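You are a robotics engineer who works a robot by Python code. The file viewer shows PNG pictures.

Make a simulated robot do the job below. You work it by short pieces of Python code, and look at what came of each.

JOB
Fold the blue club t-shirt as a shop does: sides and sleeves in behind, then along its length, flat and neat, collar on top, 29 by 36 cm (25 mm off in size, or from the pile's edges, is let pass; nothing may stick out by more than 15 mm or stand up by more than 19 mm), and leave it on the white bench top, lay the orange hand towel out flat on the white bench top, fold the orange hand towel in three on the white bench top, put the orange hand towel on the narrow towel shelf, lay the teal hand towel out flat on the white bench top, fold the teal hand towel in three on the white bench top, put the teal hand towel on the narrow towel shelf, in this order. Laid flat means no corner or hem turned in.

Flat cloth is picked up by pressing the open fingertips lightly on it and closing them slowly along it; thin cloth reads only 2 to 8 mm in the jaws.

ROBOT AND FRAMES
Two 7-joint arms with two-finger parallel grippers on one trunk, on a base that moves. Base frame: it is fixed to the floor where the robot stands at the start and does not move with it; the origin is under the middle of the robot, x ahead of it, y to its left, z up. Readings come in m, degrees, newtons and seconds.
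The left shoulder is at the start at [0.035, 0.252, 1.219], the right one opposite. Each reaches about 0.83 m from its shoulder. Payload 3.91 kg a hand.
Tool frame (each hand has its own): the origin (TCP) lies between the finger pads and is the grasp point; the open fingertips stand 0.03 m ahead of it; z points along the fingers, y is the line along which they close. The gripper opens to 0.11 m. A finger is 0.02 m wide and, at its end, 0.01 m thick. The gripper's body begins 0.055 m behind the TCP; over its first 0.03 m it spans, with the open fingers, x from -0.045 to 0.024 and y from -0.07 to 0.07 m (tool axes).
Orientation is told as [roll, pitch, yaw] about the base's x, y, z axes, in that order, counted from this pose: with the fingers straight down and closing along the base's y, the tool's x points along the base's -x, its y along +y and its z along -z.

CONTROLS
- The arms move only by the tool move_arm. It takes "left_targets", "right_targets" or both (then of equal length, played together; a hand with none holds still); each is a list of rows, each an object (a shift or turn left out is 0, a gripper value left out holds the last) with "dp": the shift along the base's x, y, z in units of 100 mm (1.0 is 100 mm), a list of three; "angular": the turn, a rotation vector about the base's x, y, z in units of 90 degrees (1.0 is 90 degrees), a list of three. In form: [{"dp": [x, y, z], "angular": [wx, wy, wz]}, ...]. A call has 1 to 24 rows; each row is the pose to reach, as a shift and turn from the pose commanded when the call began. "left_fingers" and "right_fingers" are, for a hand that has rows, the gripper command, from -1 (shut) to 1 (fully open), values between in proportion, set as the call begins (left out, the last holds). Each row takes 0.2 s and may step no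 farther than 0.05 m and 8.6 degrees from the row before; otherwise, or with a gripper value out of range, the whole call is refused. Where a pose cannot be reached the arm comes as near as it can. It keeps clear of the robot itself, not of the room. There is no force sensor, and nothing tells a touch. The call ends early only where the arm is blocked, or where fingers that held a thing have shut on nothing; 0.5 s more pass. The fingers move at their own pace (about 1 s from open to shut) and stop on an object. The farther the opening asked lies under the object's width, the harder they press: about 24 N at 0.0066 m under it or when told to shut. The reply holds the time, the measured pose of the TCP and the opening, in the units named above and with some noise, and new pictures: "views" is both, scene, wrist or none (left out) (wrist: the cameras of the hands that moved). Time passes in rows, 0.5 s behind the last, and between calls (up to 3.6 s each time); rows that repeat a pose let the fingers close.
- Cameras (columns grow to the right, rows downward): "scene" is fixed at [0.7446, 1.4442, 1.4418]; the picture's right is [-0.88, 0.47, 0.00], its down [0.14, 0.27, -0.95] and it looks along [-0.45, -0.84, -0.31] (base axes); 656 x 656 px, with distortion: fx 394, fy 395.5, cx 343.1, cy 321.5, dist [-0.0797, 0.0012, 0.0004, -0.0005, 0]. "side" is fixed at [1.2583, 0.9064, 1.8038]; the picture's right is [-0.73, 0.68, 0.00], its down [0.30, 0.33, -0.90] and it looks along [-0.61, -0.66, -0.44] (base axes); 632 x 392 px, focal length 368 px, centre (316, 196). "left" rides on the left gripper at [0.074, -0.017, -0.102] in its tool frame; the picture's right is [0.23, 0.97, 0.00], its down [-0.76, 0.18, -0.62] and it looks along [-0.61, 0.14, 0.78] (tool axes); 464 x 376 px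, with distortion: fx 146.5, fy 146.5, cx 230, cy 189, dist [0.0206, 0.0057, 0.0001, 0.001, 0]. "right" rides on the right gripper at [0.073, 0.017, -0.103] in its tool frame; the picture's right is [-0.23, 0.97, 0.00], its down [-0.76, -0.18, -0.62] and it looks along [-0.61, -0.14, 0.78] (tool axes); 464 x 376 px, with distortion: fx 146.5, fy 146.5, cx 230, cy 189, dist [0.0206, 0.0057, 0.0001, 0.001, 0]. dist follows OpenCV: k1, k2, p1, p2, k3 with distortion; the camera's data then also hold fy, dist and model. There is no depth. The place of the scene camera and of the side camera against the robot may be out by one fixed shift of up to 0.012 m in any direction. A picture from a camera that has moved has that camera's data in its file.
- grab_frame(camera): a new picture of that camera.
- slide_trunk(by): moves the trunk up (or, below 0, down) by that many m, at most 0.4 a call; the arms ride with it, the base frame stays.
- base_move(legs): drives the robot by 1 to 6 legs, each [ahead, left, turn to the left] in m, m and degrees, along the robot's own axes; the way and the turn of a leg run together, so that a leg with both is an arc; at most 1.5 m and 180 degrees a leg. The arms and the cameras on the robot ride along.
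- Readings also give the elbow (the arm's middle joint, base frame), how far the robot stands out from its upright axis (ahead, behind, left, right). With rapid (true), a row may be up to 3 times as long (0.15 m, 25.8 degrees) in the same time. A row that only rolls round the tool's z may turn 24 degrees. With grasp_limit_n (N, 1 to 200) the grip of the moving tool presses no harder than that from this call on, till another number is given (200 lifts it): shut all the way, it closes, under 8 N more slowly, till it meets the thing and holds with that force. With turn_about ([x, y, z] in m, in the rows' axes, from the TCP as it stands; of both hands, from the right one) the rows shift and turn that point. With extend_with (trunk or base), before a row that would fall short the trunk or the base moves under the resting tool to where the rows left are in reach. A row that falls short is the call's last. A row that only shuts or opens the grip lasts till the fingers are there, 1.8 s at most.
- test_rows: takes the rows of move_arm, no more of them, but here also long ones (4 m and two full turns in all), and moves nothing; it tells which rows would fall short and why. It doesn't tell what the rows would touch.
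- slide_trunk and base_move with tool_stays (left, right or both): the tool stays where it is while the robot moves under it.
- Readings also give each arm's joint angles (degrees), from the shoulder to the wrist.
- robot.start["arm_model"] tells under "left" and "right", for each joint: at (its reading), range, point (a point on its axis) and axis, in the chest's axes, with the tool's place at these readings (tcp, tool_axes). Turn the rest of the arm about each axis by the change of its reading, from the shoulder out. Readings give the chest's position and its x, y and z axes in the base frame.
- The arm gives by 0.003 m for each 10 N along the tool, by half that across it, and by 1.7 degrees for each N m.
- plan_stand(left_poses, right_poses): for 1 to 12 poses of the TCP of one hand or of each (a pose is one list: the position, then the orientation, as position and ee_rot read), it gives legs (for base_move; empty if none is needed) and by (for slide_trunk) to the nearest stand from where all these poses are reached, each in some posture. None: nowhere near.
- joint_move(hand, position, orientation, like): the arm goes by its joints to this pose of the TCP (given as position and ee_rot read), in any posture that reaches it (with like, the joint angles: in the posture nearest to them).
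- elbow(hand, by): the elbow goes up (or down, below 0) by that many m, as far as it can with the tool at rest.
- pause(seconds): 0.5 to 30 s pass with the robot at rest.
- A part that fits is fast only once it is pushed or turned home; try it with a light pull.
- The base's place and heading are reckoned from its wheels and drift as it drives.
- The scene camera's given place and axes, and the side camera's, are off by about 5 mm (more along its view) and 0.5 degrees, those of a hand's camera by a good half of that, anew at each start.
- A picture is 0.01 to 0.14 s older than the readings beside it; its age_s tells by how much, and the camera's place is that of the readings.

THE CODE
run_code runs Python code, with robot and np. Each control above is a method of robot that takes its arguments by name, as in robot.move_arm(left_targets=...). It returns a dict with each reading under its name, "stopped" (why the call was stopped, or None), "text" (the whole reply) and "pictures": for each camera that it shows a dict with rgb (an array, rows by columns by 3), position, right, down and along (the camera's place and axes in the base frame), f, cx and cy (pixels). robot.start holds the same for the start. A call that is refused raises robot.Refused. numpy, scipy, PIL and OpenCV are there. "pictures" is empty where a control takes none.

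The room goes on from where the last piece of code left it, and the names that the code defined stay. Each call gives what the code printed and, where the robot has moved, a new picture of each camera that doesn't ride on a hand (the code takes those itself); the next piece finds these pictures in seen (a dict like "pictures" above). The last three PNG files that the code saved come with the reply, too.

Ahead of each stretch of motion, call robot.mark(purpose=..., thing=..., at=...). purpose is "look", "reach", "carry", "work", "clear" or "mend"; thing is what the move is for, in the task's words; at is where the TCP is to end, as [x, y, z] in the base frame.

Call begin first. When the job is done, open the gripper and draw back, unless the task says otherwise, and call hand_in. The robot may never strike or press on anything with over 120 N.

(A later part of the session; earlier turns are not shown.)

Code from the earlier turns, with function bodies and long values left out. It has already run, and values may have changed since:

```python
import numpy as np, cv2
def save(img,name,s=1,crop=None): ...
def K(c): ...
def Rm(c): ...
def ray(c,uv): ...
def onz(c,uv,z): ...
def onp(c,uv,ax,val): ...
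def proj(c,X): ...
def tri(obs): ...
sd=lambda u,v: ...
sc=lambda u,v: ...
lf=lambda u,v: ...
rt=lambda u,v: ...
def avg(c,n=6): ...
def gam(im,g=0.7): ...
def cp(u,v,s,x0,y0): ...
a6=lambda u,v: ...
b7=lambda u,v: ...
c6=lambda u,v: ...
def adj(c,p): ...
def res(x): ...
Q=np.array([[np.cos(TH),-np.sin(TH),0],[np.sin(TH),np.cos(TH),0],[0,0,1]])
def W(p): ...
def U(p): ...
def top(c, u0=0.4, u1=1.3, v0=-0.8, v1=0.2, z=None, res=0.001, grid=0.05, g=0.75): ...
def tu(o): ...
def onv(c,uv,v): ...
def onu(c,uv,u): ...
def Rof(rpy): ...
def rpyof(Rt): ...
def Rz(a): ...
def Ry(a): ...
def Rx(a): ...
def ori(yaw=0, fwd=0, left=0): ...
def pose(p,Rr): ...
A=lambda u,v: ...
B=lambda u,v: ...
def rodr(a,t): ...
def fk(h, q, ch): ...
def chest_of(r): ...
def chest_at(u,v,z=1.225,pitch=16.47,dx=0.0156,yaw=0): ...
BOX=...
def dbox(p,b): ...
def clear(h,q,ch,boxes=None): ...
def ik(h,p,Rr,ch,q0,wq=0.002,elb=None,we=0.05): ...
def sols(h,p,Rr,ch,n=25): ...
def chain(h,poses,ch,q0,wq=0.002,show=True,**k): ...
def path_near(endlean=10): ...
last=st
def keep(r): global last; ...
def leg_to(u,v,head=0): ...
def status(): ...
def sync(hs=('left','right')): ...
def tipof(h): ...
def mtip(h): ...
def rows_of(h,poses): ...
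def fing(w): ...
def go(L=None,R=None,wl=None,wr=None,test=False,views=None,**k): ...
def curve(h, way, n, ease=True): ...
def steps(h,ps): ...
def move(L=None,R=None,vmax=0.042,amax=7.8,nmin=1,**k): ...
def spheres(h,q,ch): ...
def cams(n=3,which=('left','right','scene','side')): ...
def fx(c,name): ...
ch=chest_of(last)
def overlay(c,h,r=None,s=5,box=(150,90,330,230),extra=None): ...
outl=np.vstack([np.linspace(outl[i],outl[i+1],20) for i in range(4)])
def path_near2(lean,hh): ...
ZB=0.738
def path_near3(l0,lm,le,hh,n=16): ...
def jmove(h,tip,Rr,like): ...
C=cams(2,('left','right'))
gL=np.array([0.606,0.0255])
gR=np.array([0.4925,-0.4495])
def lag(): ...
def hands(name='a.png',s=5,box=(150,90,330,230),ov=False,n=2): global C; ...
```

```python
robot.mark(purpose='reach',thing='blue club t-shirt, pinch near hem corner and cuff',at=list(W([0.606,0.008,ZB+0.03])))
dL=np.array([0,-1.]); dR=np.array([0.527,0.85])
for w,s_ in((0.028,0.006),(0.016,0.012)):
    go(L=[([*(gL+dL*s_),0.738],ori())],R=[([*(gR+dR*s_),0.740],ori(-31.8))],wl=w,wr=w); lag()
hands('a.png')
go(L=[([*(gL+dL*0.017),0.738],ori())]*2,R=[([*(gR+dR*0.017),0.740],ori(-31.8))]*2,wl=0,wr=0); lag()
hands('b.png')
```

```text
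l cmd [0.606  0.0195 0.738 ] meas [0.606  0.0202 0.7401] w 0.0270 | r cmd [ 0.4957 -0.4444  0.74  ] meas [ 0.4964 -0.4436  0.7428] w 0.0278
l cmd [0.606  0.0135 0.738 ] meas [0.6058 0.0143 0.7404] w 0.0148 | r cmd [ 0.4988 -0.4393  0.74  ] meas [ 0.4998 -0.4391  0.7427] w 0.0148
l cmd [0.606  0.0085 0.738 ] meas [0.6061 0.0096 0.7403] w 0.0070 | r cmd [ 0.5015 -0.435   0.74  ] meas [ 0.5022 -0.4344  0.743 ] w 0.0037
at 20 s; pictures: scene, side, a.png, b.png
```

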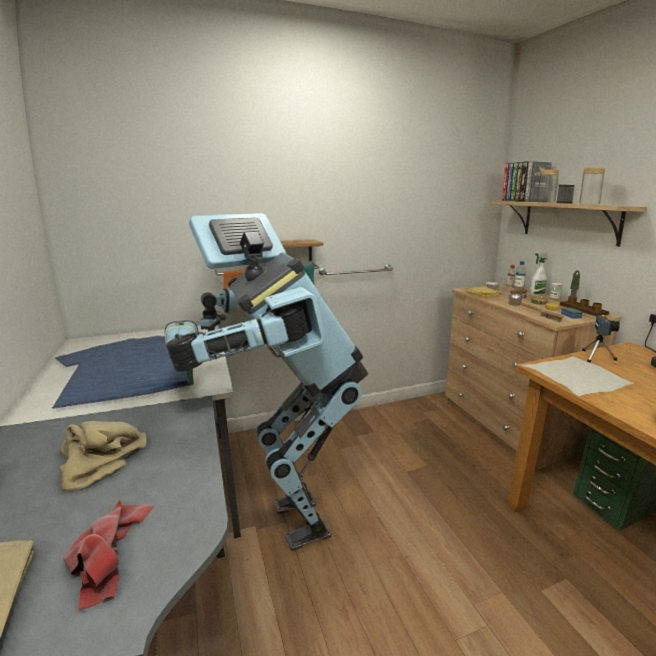

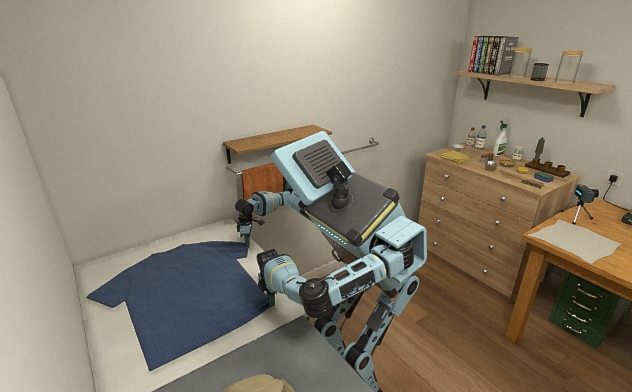

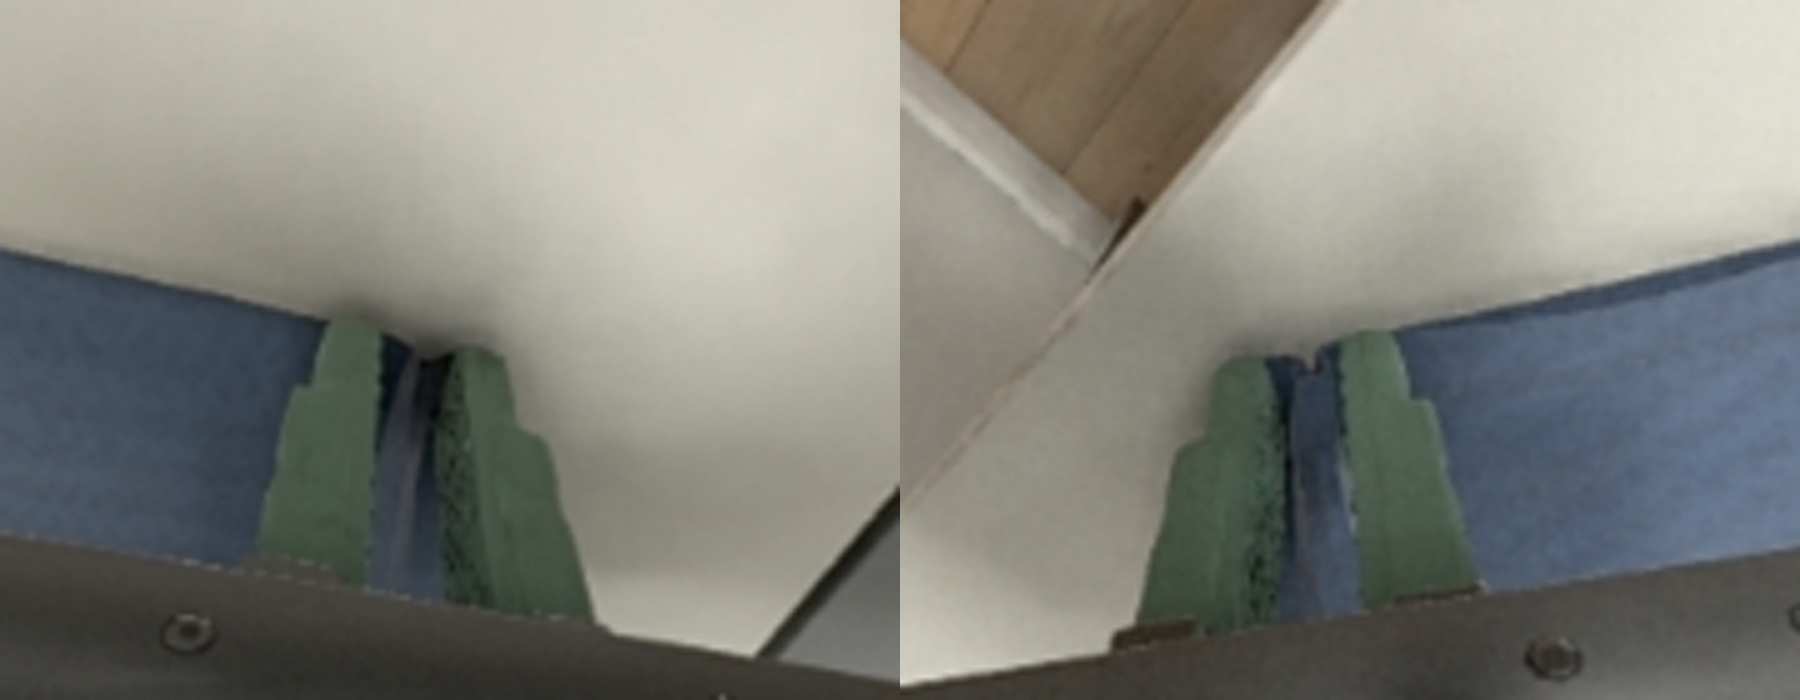

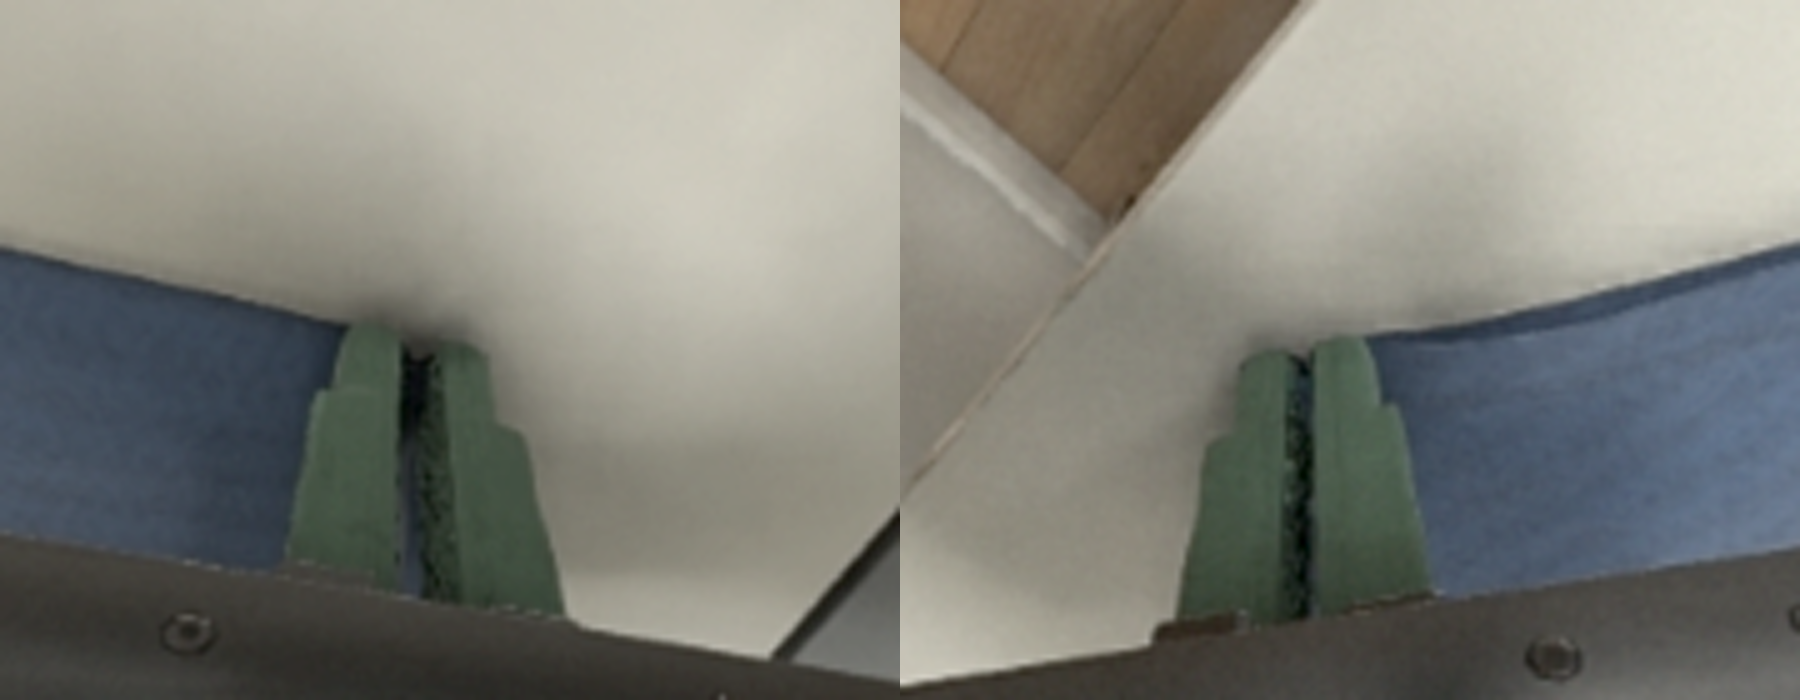

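```python
def topview(name='b.png',box=(0.42,1.28,-0.76,0.16),n=4,cam='side',z=None,res=0.001):
    c=fx(avg(cam,n),cam); save(top(c,*box,z=z,res=res),name); return c
def arcN(a):
    t=np.radians(a); f=(1-np.cos(t))/2
    L=([0.606+(0.785-0.606)*f,0.0085+0.004*f,0.742+0.009*f+0.058*np.sin(t)],ori(0,np.interp(a,[0,90,180],[0,8,8])))
    R=([0.5015+(0.888-0.5015)*f,-0.435-0.003*f,0.744+0.008*f+0.125*np.sin(t)],ori(-31.8+55*a/180,np.interp(a,[0,70,110,180],[0,33,33,22])))
    return L,R
robot.mark(purpose='work',thing='blue club t-shirt, fold near side and sleeve in',at=list(W([0.785,0.012,0.78])))
aa=np.linspace(0,90,13)[1:]
Ls,Rs=zip(*[arcN(a) for a in aa]); print(steps('left',Ls),steps('right',Rs))
go(list(Ls),list(Rs)); status()
hands('a.png',2,(0,0,464,376)); c=fx(avg('side',3),'side'); save(gam(c['rgb']),'b.png',5,(70,170,330,392))
```

```text
(np.float64(0.011614474016017371), np.float64(0.6666666666666674)) (np.float64(0.025275102144885712), np.float64(4.213234490703821))
t 23.1 base [0.2035 0.1043] 1.6 chest [0.2624 0.1058 1.0719] pitch 32.3
left tip [0.6953 0.0109 0.8045] rpy [-0.2 -7.6  0.2] w 0.0037 [ 118.   -4.  -91.   81. -102.   87.  -96.] elb [0.6  0.31 1.03] ('back', 0.523)
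right tip [ 0.6949 -0.4361  0.8733] rpy [  2.5 -33.4  -5. ] w 0.0037 [  0.  74.  42. 112.  73. -71.  17.] elb [ 0.27 -0.47  0.99] ('rail', 0.066)
at 24 s; pictures: scene, side, a.png, b.png
```

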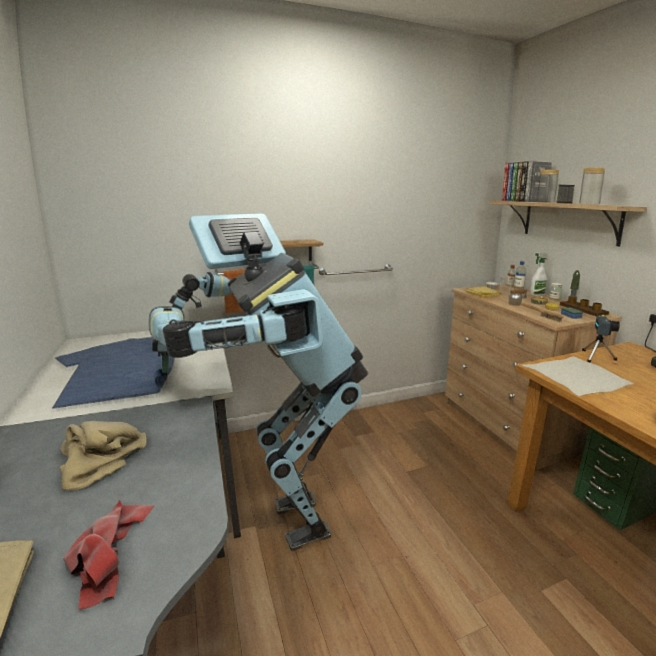

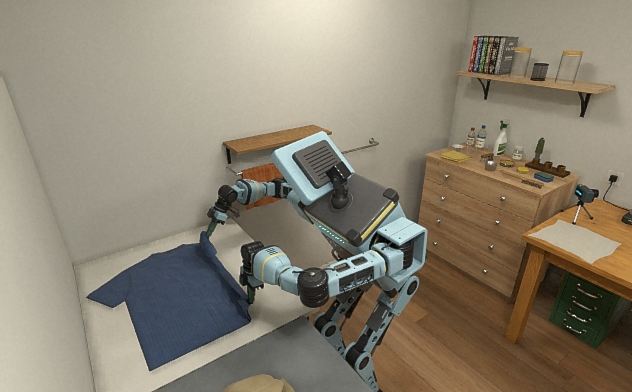

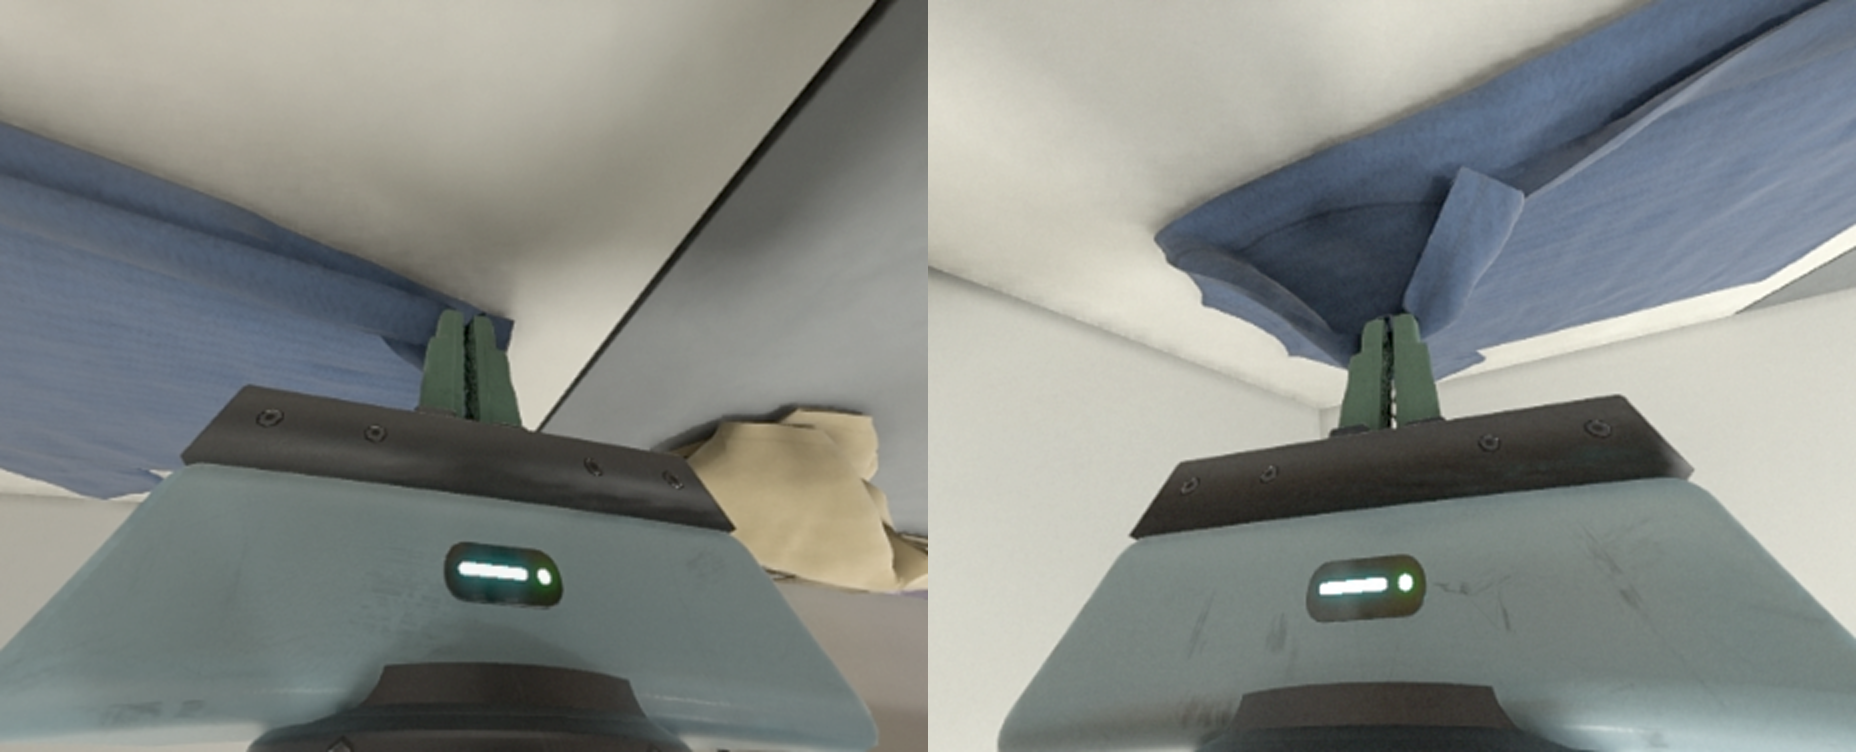

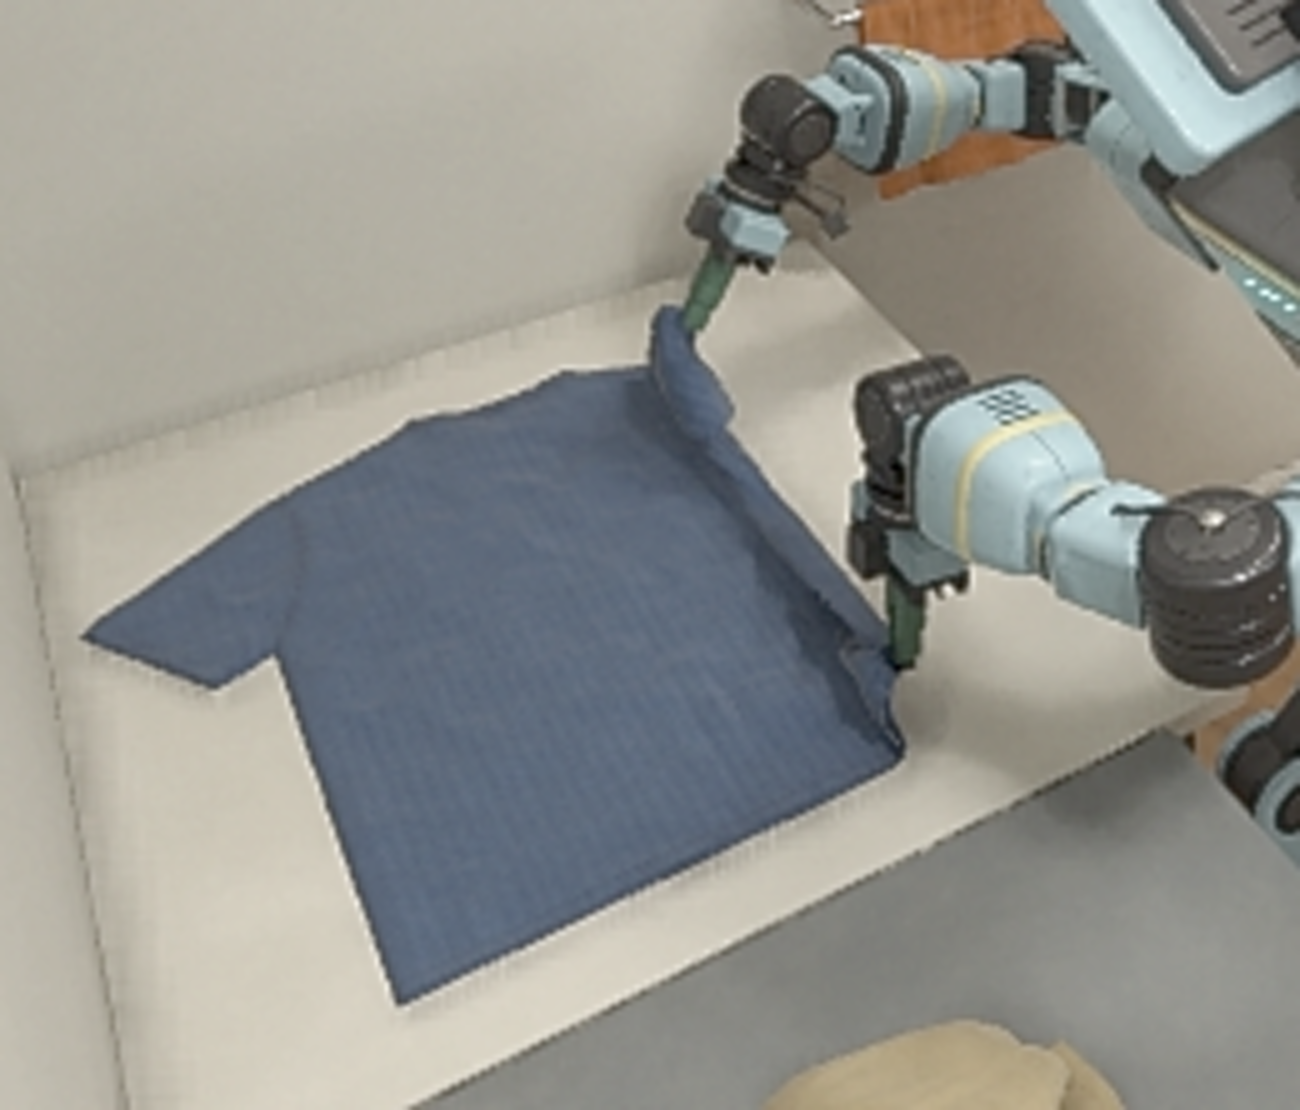

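```python
aa=np.linspace(90,180,13)[1:]
Ls,Rs=zip(*[arcN(a) for a in aa])
ch=chest_of(last)
chain('right',Rs[1::2],ch,last['right_joint angles']); chain('left',Ls[3::4],ch,last['left_joint angles'])
go(list(Ls),list(Rs),test=True)
```

```text
r [ 0.745 -0.437  0.87 ] [ -4.  89.  36. 103.  80. -58.  15.] 0.0 0.0 [ 0.32 -0.48  1.05] ('rail', 0.06)
r [ 0.791 -0.437  0.858] [-15. 102.  37.  92.  90. -48.  10.] 0.0 0.0 [ 0.37 -0.47  1.1 ] ('shelf', 0.036)
r [ 0.831 -0.438  0.839] [-26. 112.  40.  80. 101. -44.  -0.] 0.0 0.0 [ 0.43 -0.44  1.12] ('shelf', 0.047)
r [ 0.862 -0.438  0.814] [-37. 120.  45.  69. 109. -43. -11.] 0.0 0.0 [ 0.47 -0.42  1.11] ('shelf', 0.072)
r [ 0.881 -0.438  0.784] [-45. 125.  49.  58. 115. -44. -22.] 0.0 0.0 [ 0.5  -0.4   1.09] ('shelf', 0.105)
r [ 0.888 -0.438  0.752] [-53. 129.  52.  50. 119. -45. -31.] 0.0 0.0 [ 0.52 -0.38  1.06] ('shelf', 0.136)
l [0.74  0.012 0.799] [ 118.   -6.  -92.   70. -102.   85. -105.] 0.0 0.0 [0.6  0.3  1.03] ('back', 0.478)
l [0.773 0.012 0.779] [ 116.   -9.  -92.   59. -102.   83. -112.] 0.0 0.0 [0.6  0.28 1.02] ('back', 0.446)
l [0.785 0.012 0.751] [ 113.  -11.  -94.   53. -103.   80. -115.] 0.0 0.0 [0.59 0.27 1.01] ('back', 0.434)
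every row is in reach
at 24 s; pictures: scene, side
```

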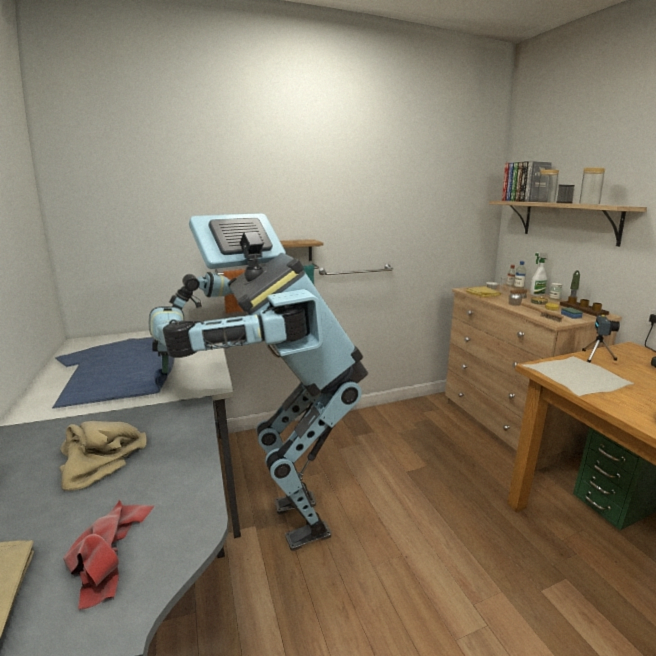

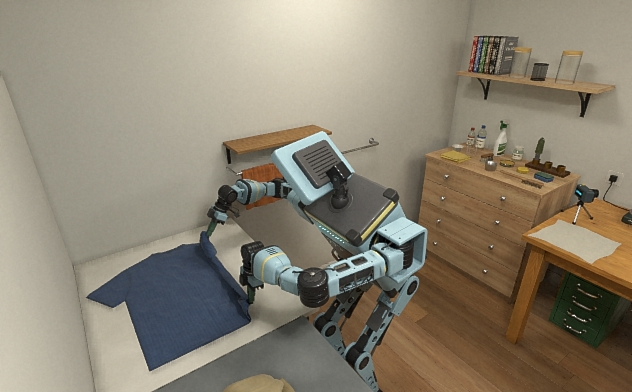

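```python
r=keep(robot.elbow(hand='right',by=-0.09)); status()
qs=chain('right',Rs[1::2],chest_of(last),last['right_joint angles'])
if qs[-1][1]<90:
    go(list(Ls),list(Rs)); status()
    hands('a.png',2,(0,0,464,376)); c=topview('b.png')
```

```text
t 25.5 base [0.2035 0.1043] 1.6 chest [0.2627 0.1057 1.0714] pitch 32.3
left tip [0.6953 0.011  0.8043] rpy [-0.2 -7.5  0.2] w 0.0037 [ 118.   -4.  -91.   81. -102.   87.  -96.] elb [0.6  0.31 1.03] ('back', 0.523)
right tip [ 0.6952 -0.4359  0.8731] rpy [  2.4 -33.4  -4.9] w 0.0037 [ 27.  60.  31. 112.  63. -89.  10.] elb [ 0.31 -0.44  0.9 ] ('rail', 0.098)
r [ 0.745 -0.437  0.87 ] [ 42.  62.  15. 103.  62. -86.   6.] 0.0 0.0 [ 0.35 -0.44  0.92] ('rail', 0.097)
r [ 0.791 -0.437  0.858] [ 58.  58.   1.  92.  57. -87.  -2.] 0.0 0.0 [ 0.4  -0.43  0.92] ('rail', 0.112)
r [ 0.831 -0.438  0.839] [ 70.  53.  -8.  80.  53. -86. -11.] 0.0 0.0 [ 0.44 -0.41  0.92] ('rail', 0.133)
r [ 0.862 -0.438  0.814] [ 77.  48. -14.  69.  50. -84. -20.] 0.0 0.0 [ 0.47 -0.39  0.92] ('rail', 0.154)
r [ 0.881 -0.438  0.784] [ 82.  45. -18.  58.  47. -81. -28.] 0.0 0.0 [ 0.5  -0.37  0.93] ('rail', 0.175)
r [ 0.888 -0.438  0.752] [ 85.  42. -20.  50.  46. -78. -35.] 0.0 0.0 [ 0.51 -0.35  0.93] ('rail', 0.19)
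t 28.5 base [0.2035 0.1043] 1.6 chest [0.2628 0.1056 1.0708] pitch 32.4
left tip [0.7845 0.012  0.7501] rpy [-0.2 -7.7  0.2] w 0.0037 [ 113.  -11.  -94.   53. -103.   80. -115.] elb [0.59 0.27 1.01] ('back', 0.433)
right tip [ 0.8886 -0.437   0.7526] rpy [ -9.3 -20.6  24.9] w 0.0037 [ 85.  44. -25.  51.  50. -76. -34.] elb [ 0.51 -0.36  0.93] ('rail', 0.183)
at 29 s; pictures: scene, side, a.png, b.png
```

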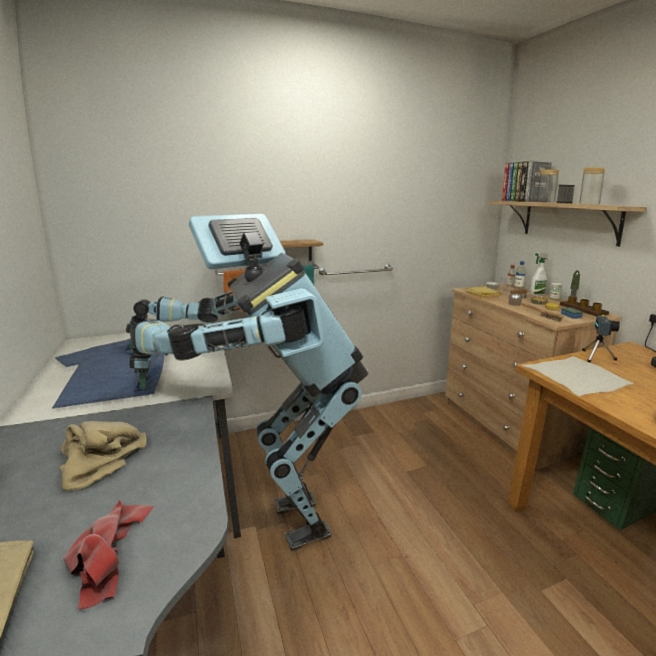

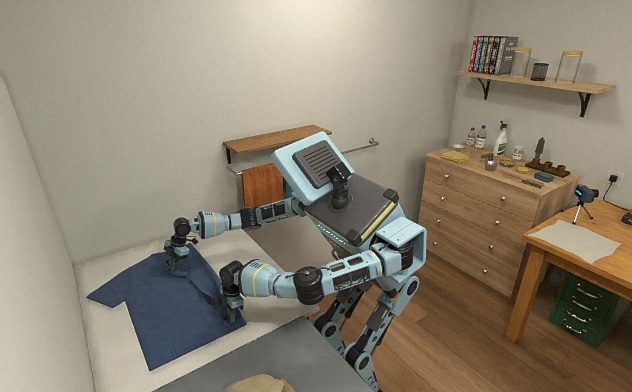

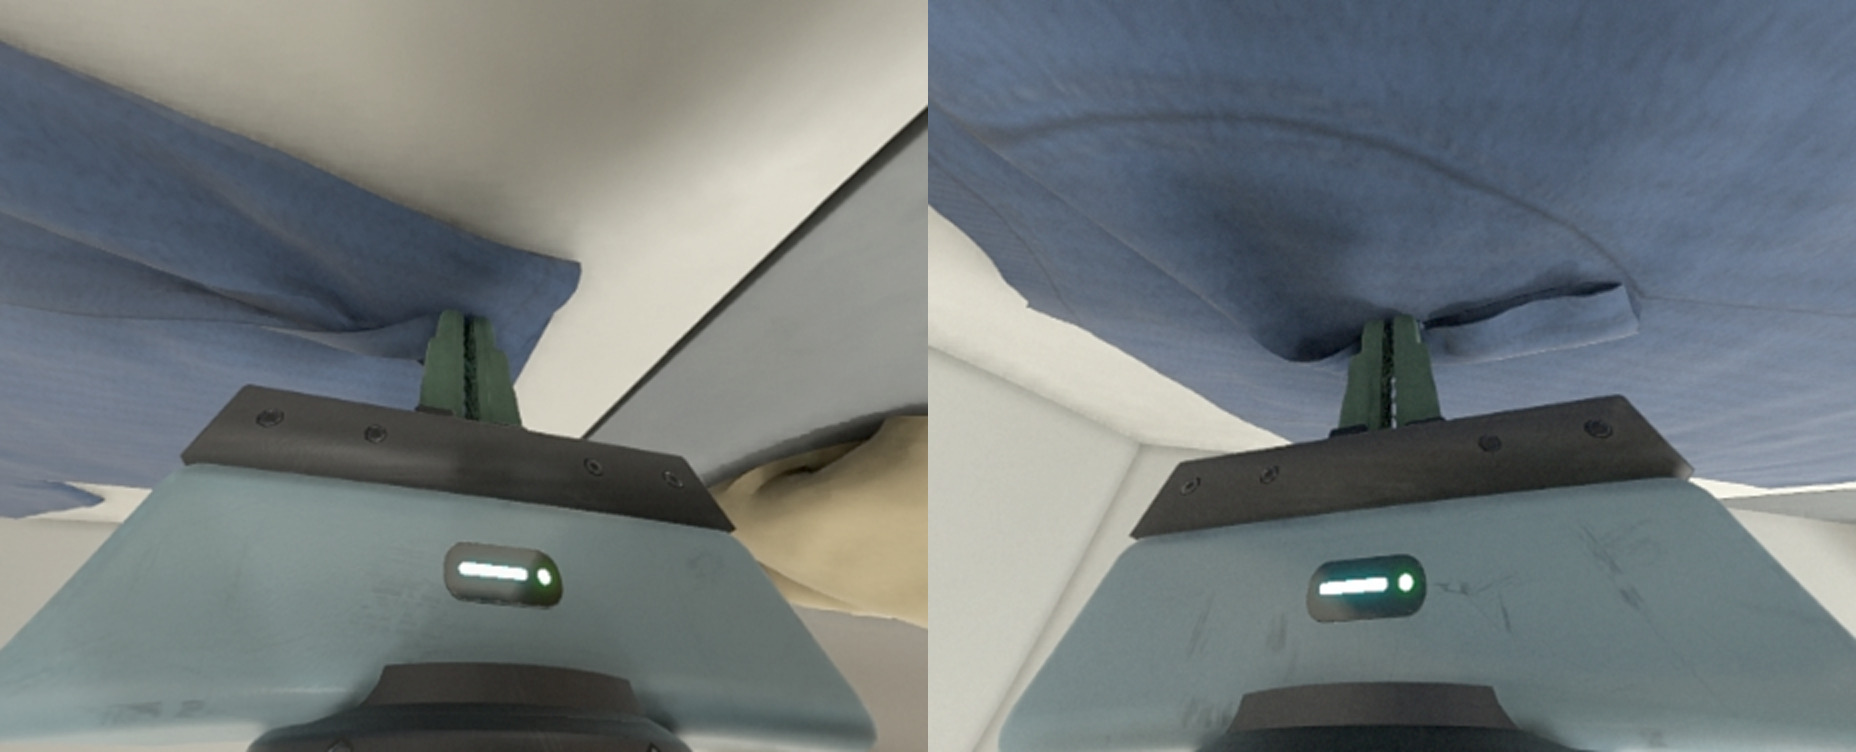

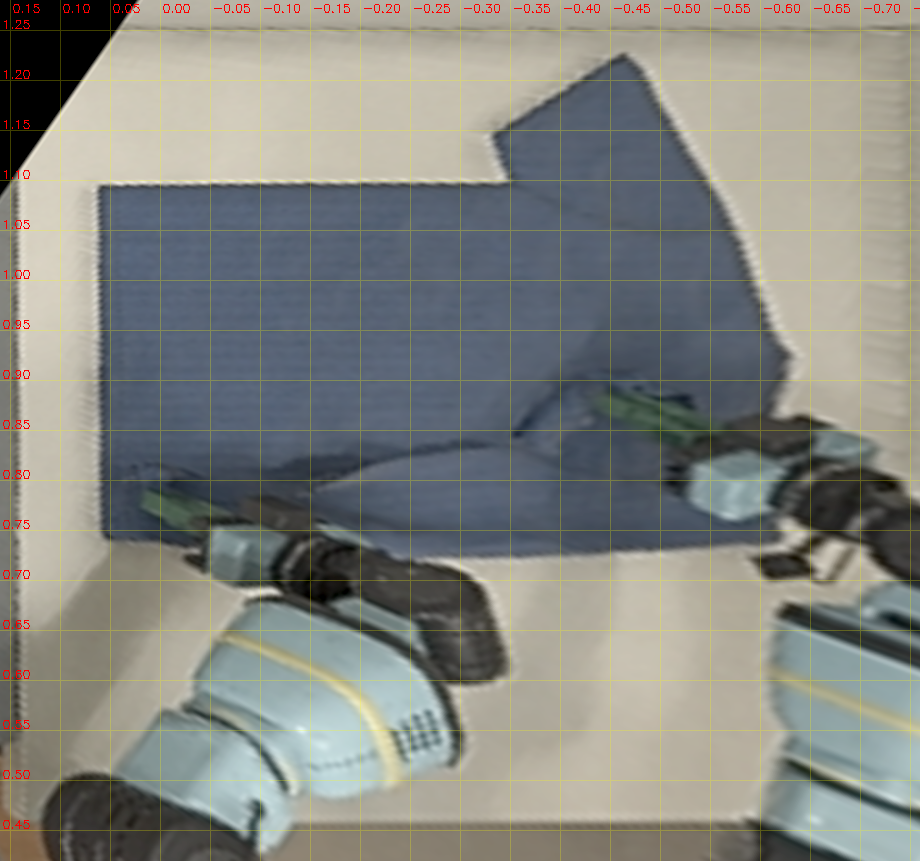

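```python
robot.mark(purpose='work',thing='blue club t-shirt, set the near fold on its line',at=list(W([0.74,0.018,0.79])))
move(L=[([0.765,0.015,0.772],ori(0,0)),([0.742,0.020,0.768],ori(0,-12))],R=[([0.868,-0.44,0.785],ori(23,14,-6)),([0.843,-0.442,0.775],ori(23,2,-12))],vmax=0.02,amax=4); status()
hands('a.png',2,(0,0,464,376)); c=topview('b.png'); save(gam(c['rgb']),'c.png',6,(130,200,300,360))
```

```text
t 30.6 base [0.2035 0.1043] 1.6 chest [0.2629 0.1058 1.0708] pitch 32.4
left tip [0.7418 0.0203 0.7671] rpy [-0.2 12.2 -0.1] w 0.0037 [ 113.  -15.  -88.   41.  -90.   93. -126.] elb [0.59 0.25 1.01] ('back', 0.402)
right tip [ 0.8438 -0.441   0.7755] rpy [-12.1   2.7  23. ] w 0.0037 [ 94.  42. -36.  49.  39. -96. -29.] elb [ 0.53 -0.35  0.96] ('rail', 0.203)
at 31 s; pictures: scene, side, a.png, b.png, c.png
```

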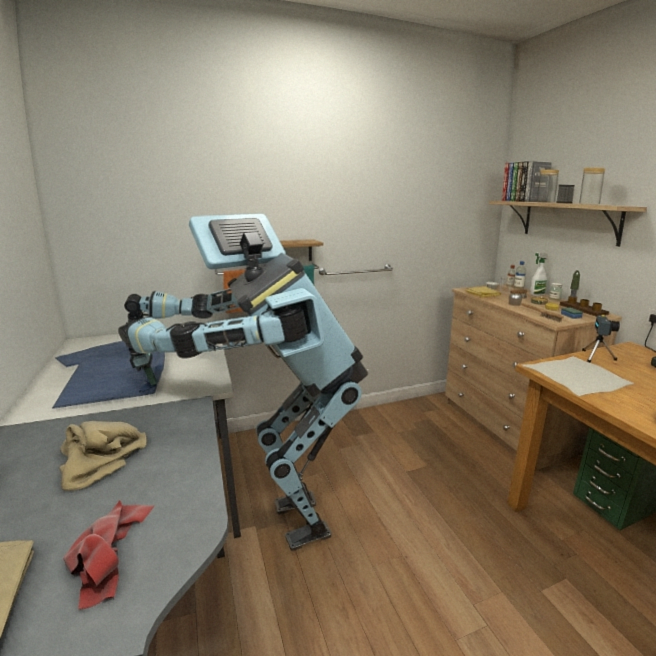

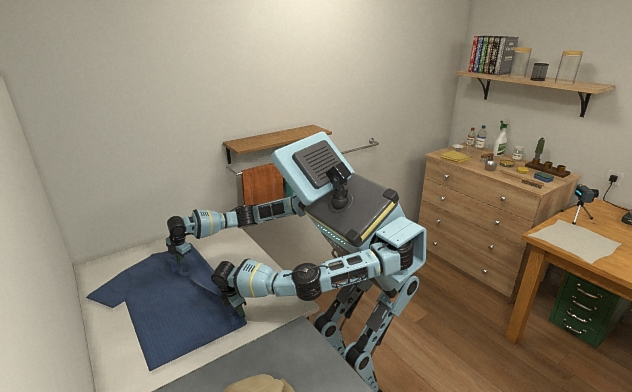

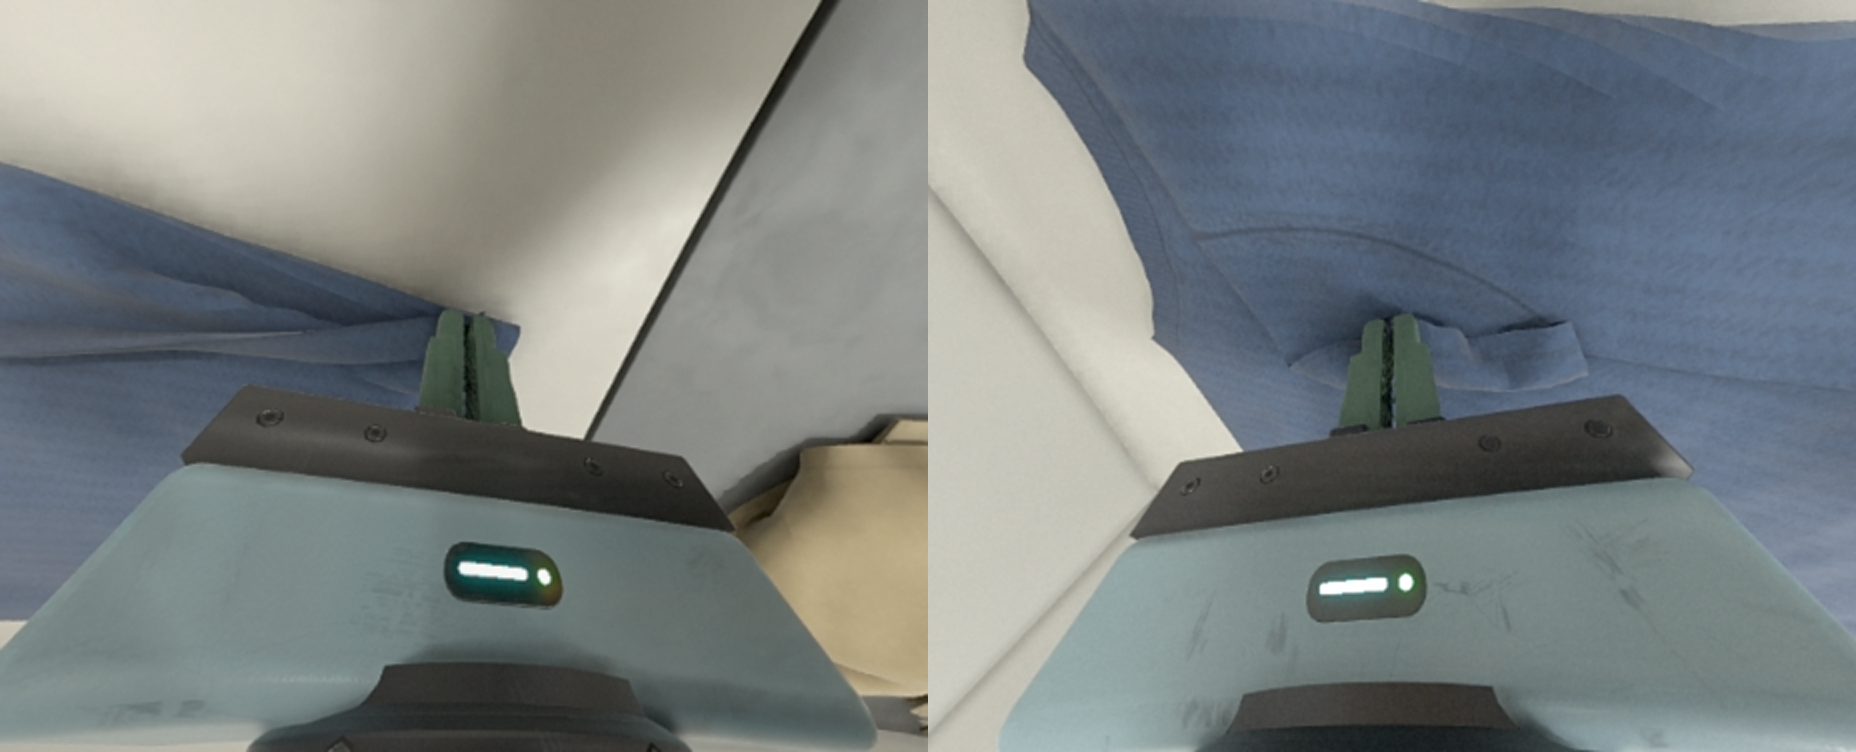

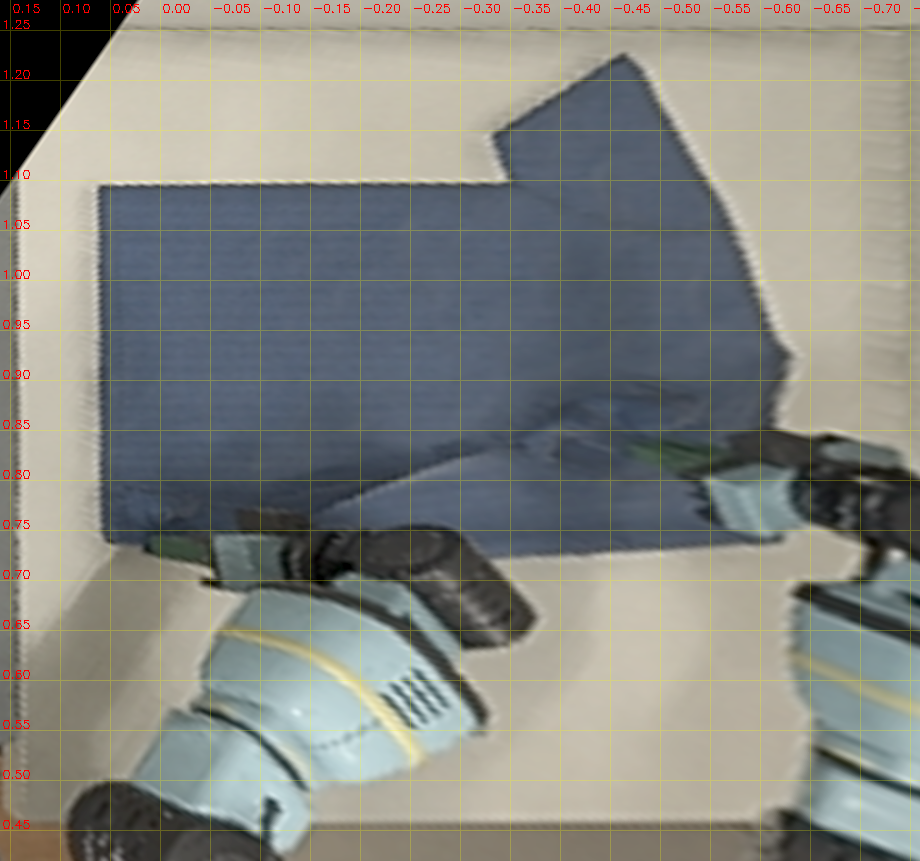

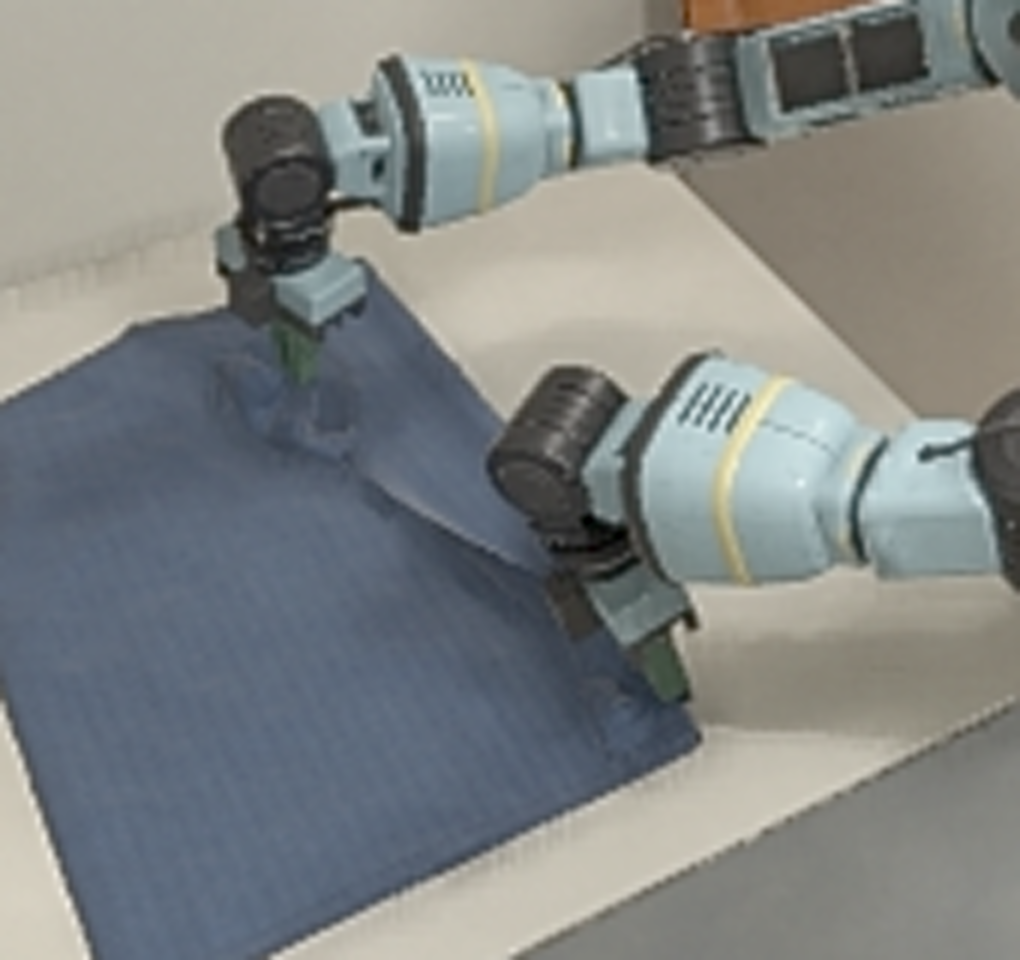

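```python
robot.mark(purpose='mend',thing='blue club t-shirt, near fold lies too far in',at=list(W([0.63,0.012,0.81])))
wl_=[([0.725,0.017,0.815],ori(0,-6)),([0.675,0.014,0.822],ori(0,0)),([0.63,0.012,0.787],ori(0,0))]
wr_=[([0.79,-0.438,0.875],ori(12,22,-5)),([0.69,-0.436,0.905],ori(-3,33)),([0.595,-0.435,0.865],ori(-15,30))]
a=move(L=wl_,R=wr_,vmax=0.035,amax=6,plan=True); print(len(a['left']))
qs=chain('right',a['right'],chest_of(last),last['right_joint angles'])
if max(q[1] for q in qs)<85:
    go(a['left'],a['right']); status()
    hands('a.png',2,(0,0,464,376)); c=topview('b.png')
```

```text
14
r [ 0.84  -0.441  0.792] [ 92.  44. -34.  55.  41. -98. -27.] 0.0 0.0 [ 0.52 -0.36  0.96] ('rail', 0.188)
r [ 0.834 -0.441  0.812] [ 90.  47. -31.  62.  44. -99. -24.] 0.0 0.0 [ 0.51 -0.37  0.95] ('rail', 0.171)
r [ 0.825 -0.44   0.832] [  87.   50.  -27.   69.   47. -100.  -20.] 0.0 0.0 [ 0.49 -0.39  0.95] ('rail', 0.153)
r [ 0.813 -0.439  0.851] [ 83.  54. -22.  76.  50. -99. -16.] 0.0 0.0 [ 0.47 -0.4   0.95] ('rail', 0.135)
r [ 0.799 -0.438  0.868] [ 77.  58. -17.  84.  54. -98. -11.] 0.0 0.0 [ 0.44 -0.42  0.95] ('rail', 0.12)
r [ 0.781 -0.438  0.88 ] [ 70.  61. -10.  90.  57. -96.  -6.] 0.0 0.0 [ 0.42 -0.43  0.95] ('rail', 0.107)
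r [ 0.757 -0.437  0.891] [ 60.  64.   0.  97.  61. -95.  -0.] 0.0 0.0 [ 0.39 -0.44  0.94] ('rail', 0.097)
r [ 0.728 -0.437  0.9  ] [ 48.  62.  15. 104.  62. -97.   4.] 0.0 0.0 [ 0.36 -0.44  0.92] ('rail', 0.097)
r [ 0.699 -0.436  0.905] [  40.   57.   28.  110.   61. -100.    6.] 0.0 0.0 [ 0.34 -0.43  0.9 ] ('rail', 0.106)
r [ 0.674 -0.436  0.904] [  36.   54.   35.  115.   61. -103.    8.] 0.0 0.0 [ 0.33 -0.42  0.88] ('shelf', 0.109)
r [ 0.65  -0.435  0.897] [  33.   51.   40.  118.   61. -106.    9.] 0.0 0.0 [ 0.32 -0.42  0.87] ('shelf', 0.101)
r [ 0.629 -0.435  0.887] [  29.   48.   44.  121.   60. -108.   10.] 0.0 0.0 [ 0.3  -0.41  0.85] ('shelf', 0.098)
r [ 0.61  -0.435  0.876] [  27.   45.   48.  123.   60. -110.   11.] 0.0 0.0 [ 0.29 -0.4   0.84] ('shelf', 0.1)
r [ 0.595 -0.435  0.865] [  24.   43.   51.  125.   59. -110.   11.] 0.0 0.0 [ 0.28 -0.39  0.83] ('shelf', 0.104)
t 34.1 base [0.2035 0.1043] 1.6 chest [0.2627 0.1057 1.0717] pitch 32.3
left tip [0.6303 0.0122 0.7861] rpy [-0.1  0.6 -0.2] w 0.0037 [114.  -3. -91.  88. -98.  89. -90.] elb [0.6  0.32 1.01] ('shelf', 0.549)
right tip [ 0.5959 -0.4346  0.8654] rpy [  8.  -29.3 -17.1] w 0.0037 [  13.   49.   52.  125.   65. -100.   16.] elb [ 0.24 -0.41  0.87] ('shelf', 0.106)
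at 35 s; pictures: scene, side, a.png, b.png
```

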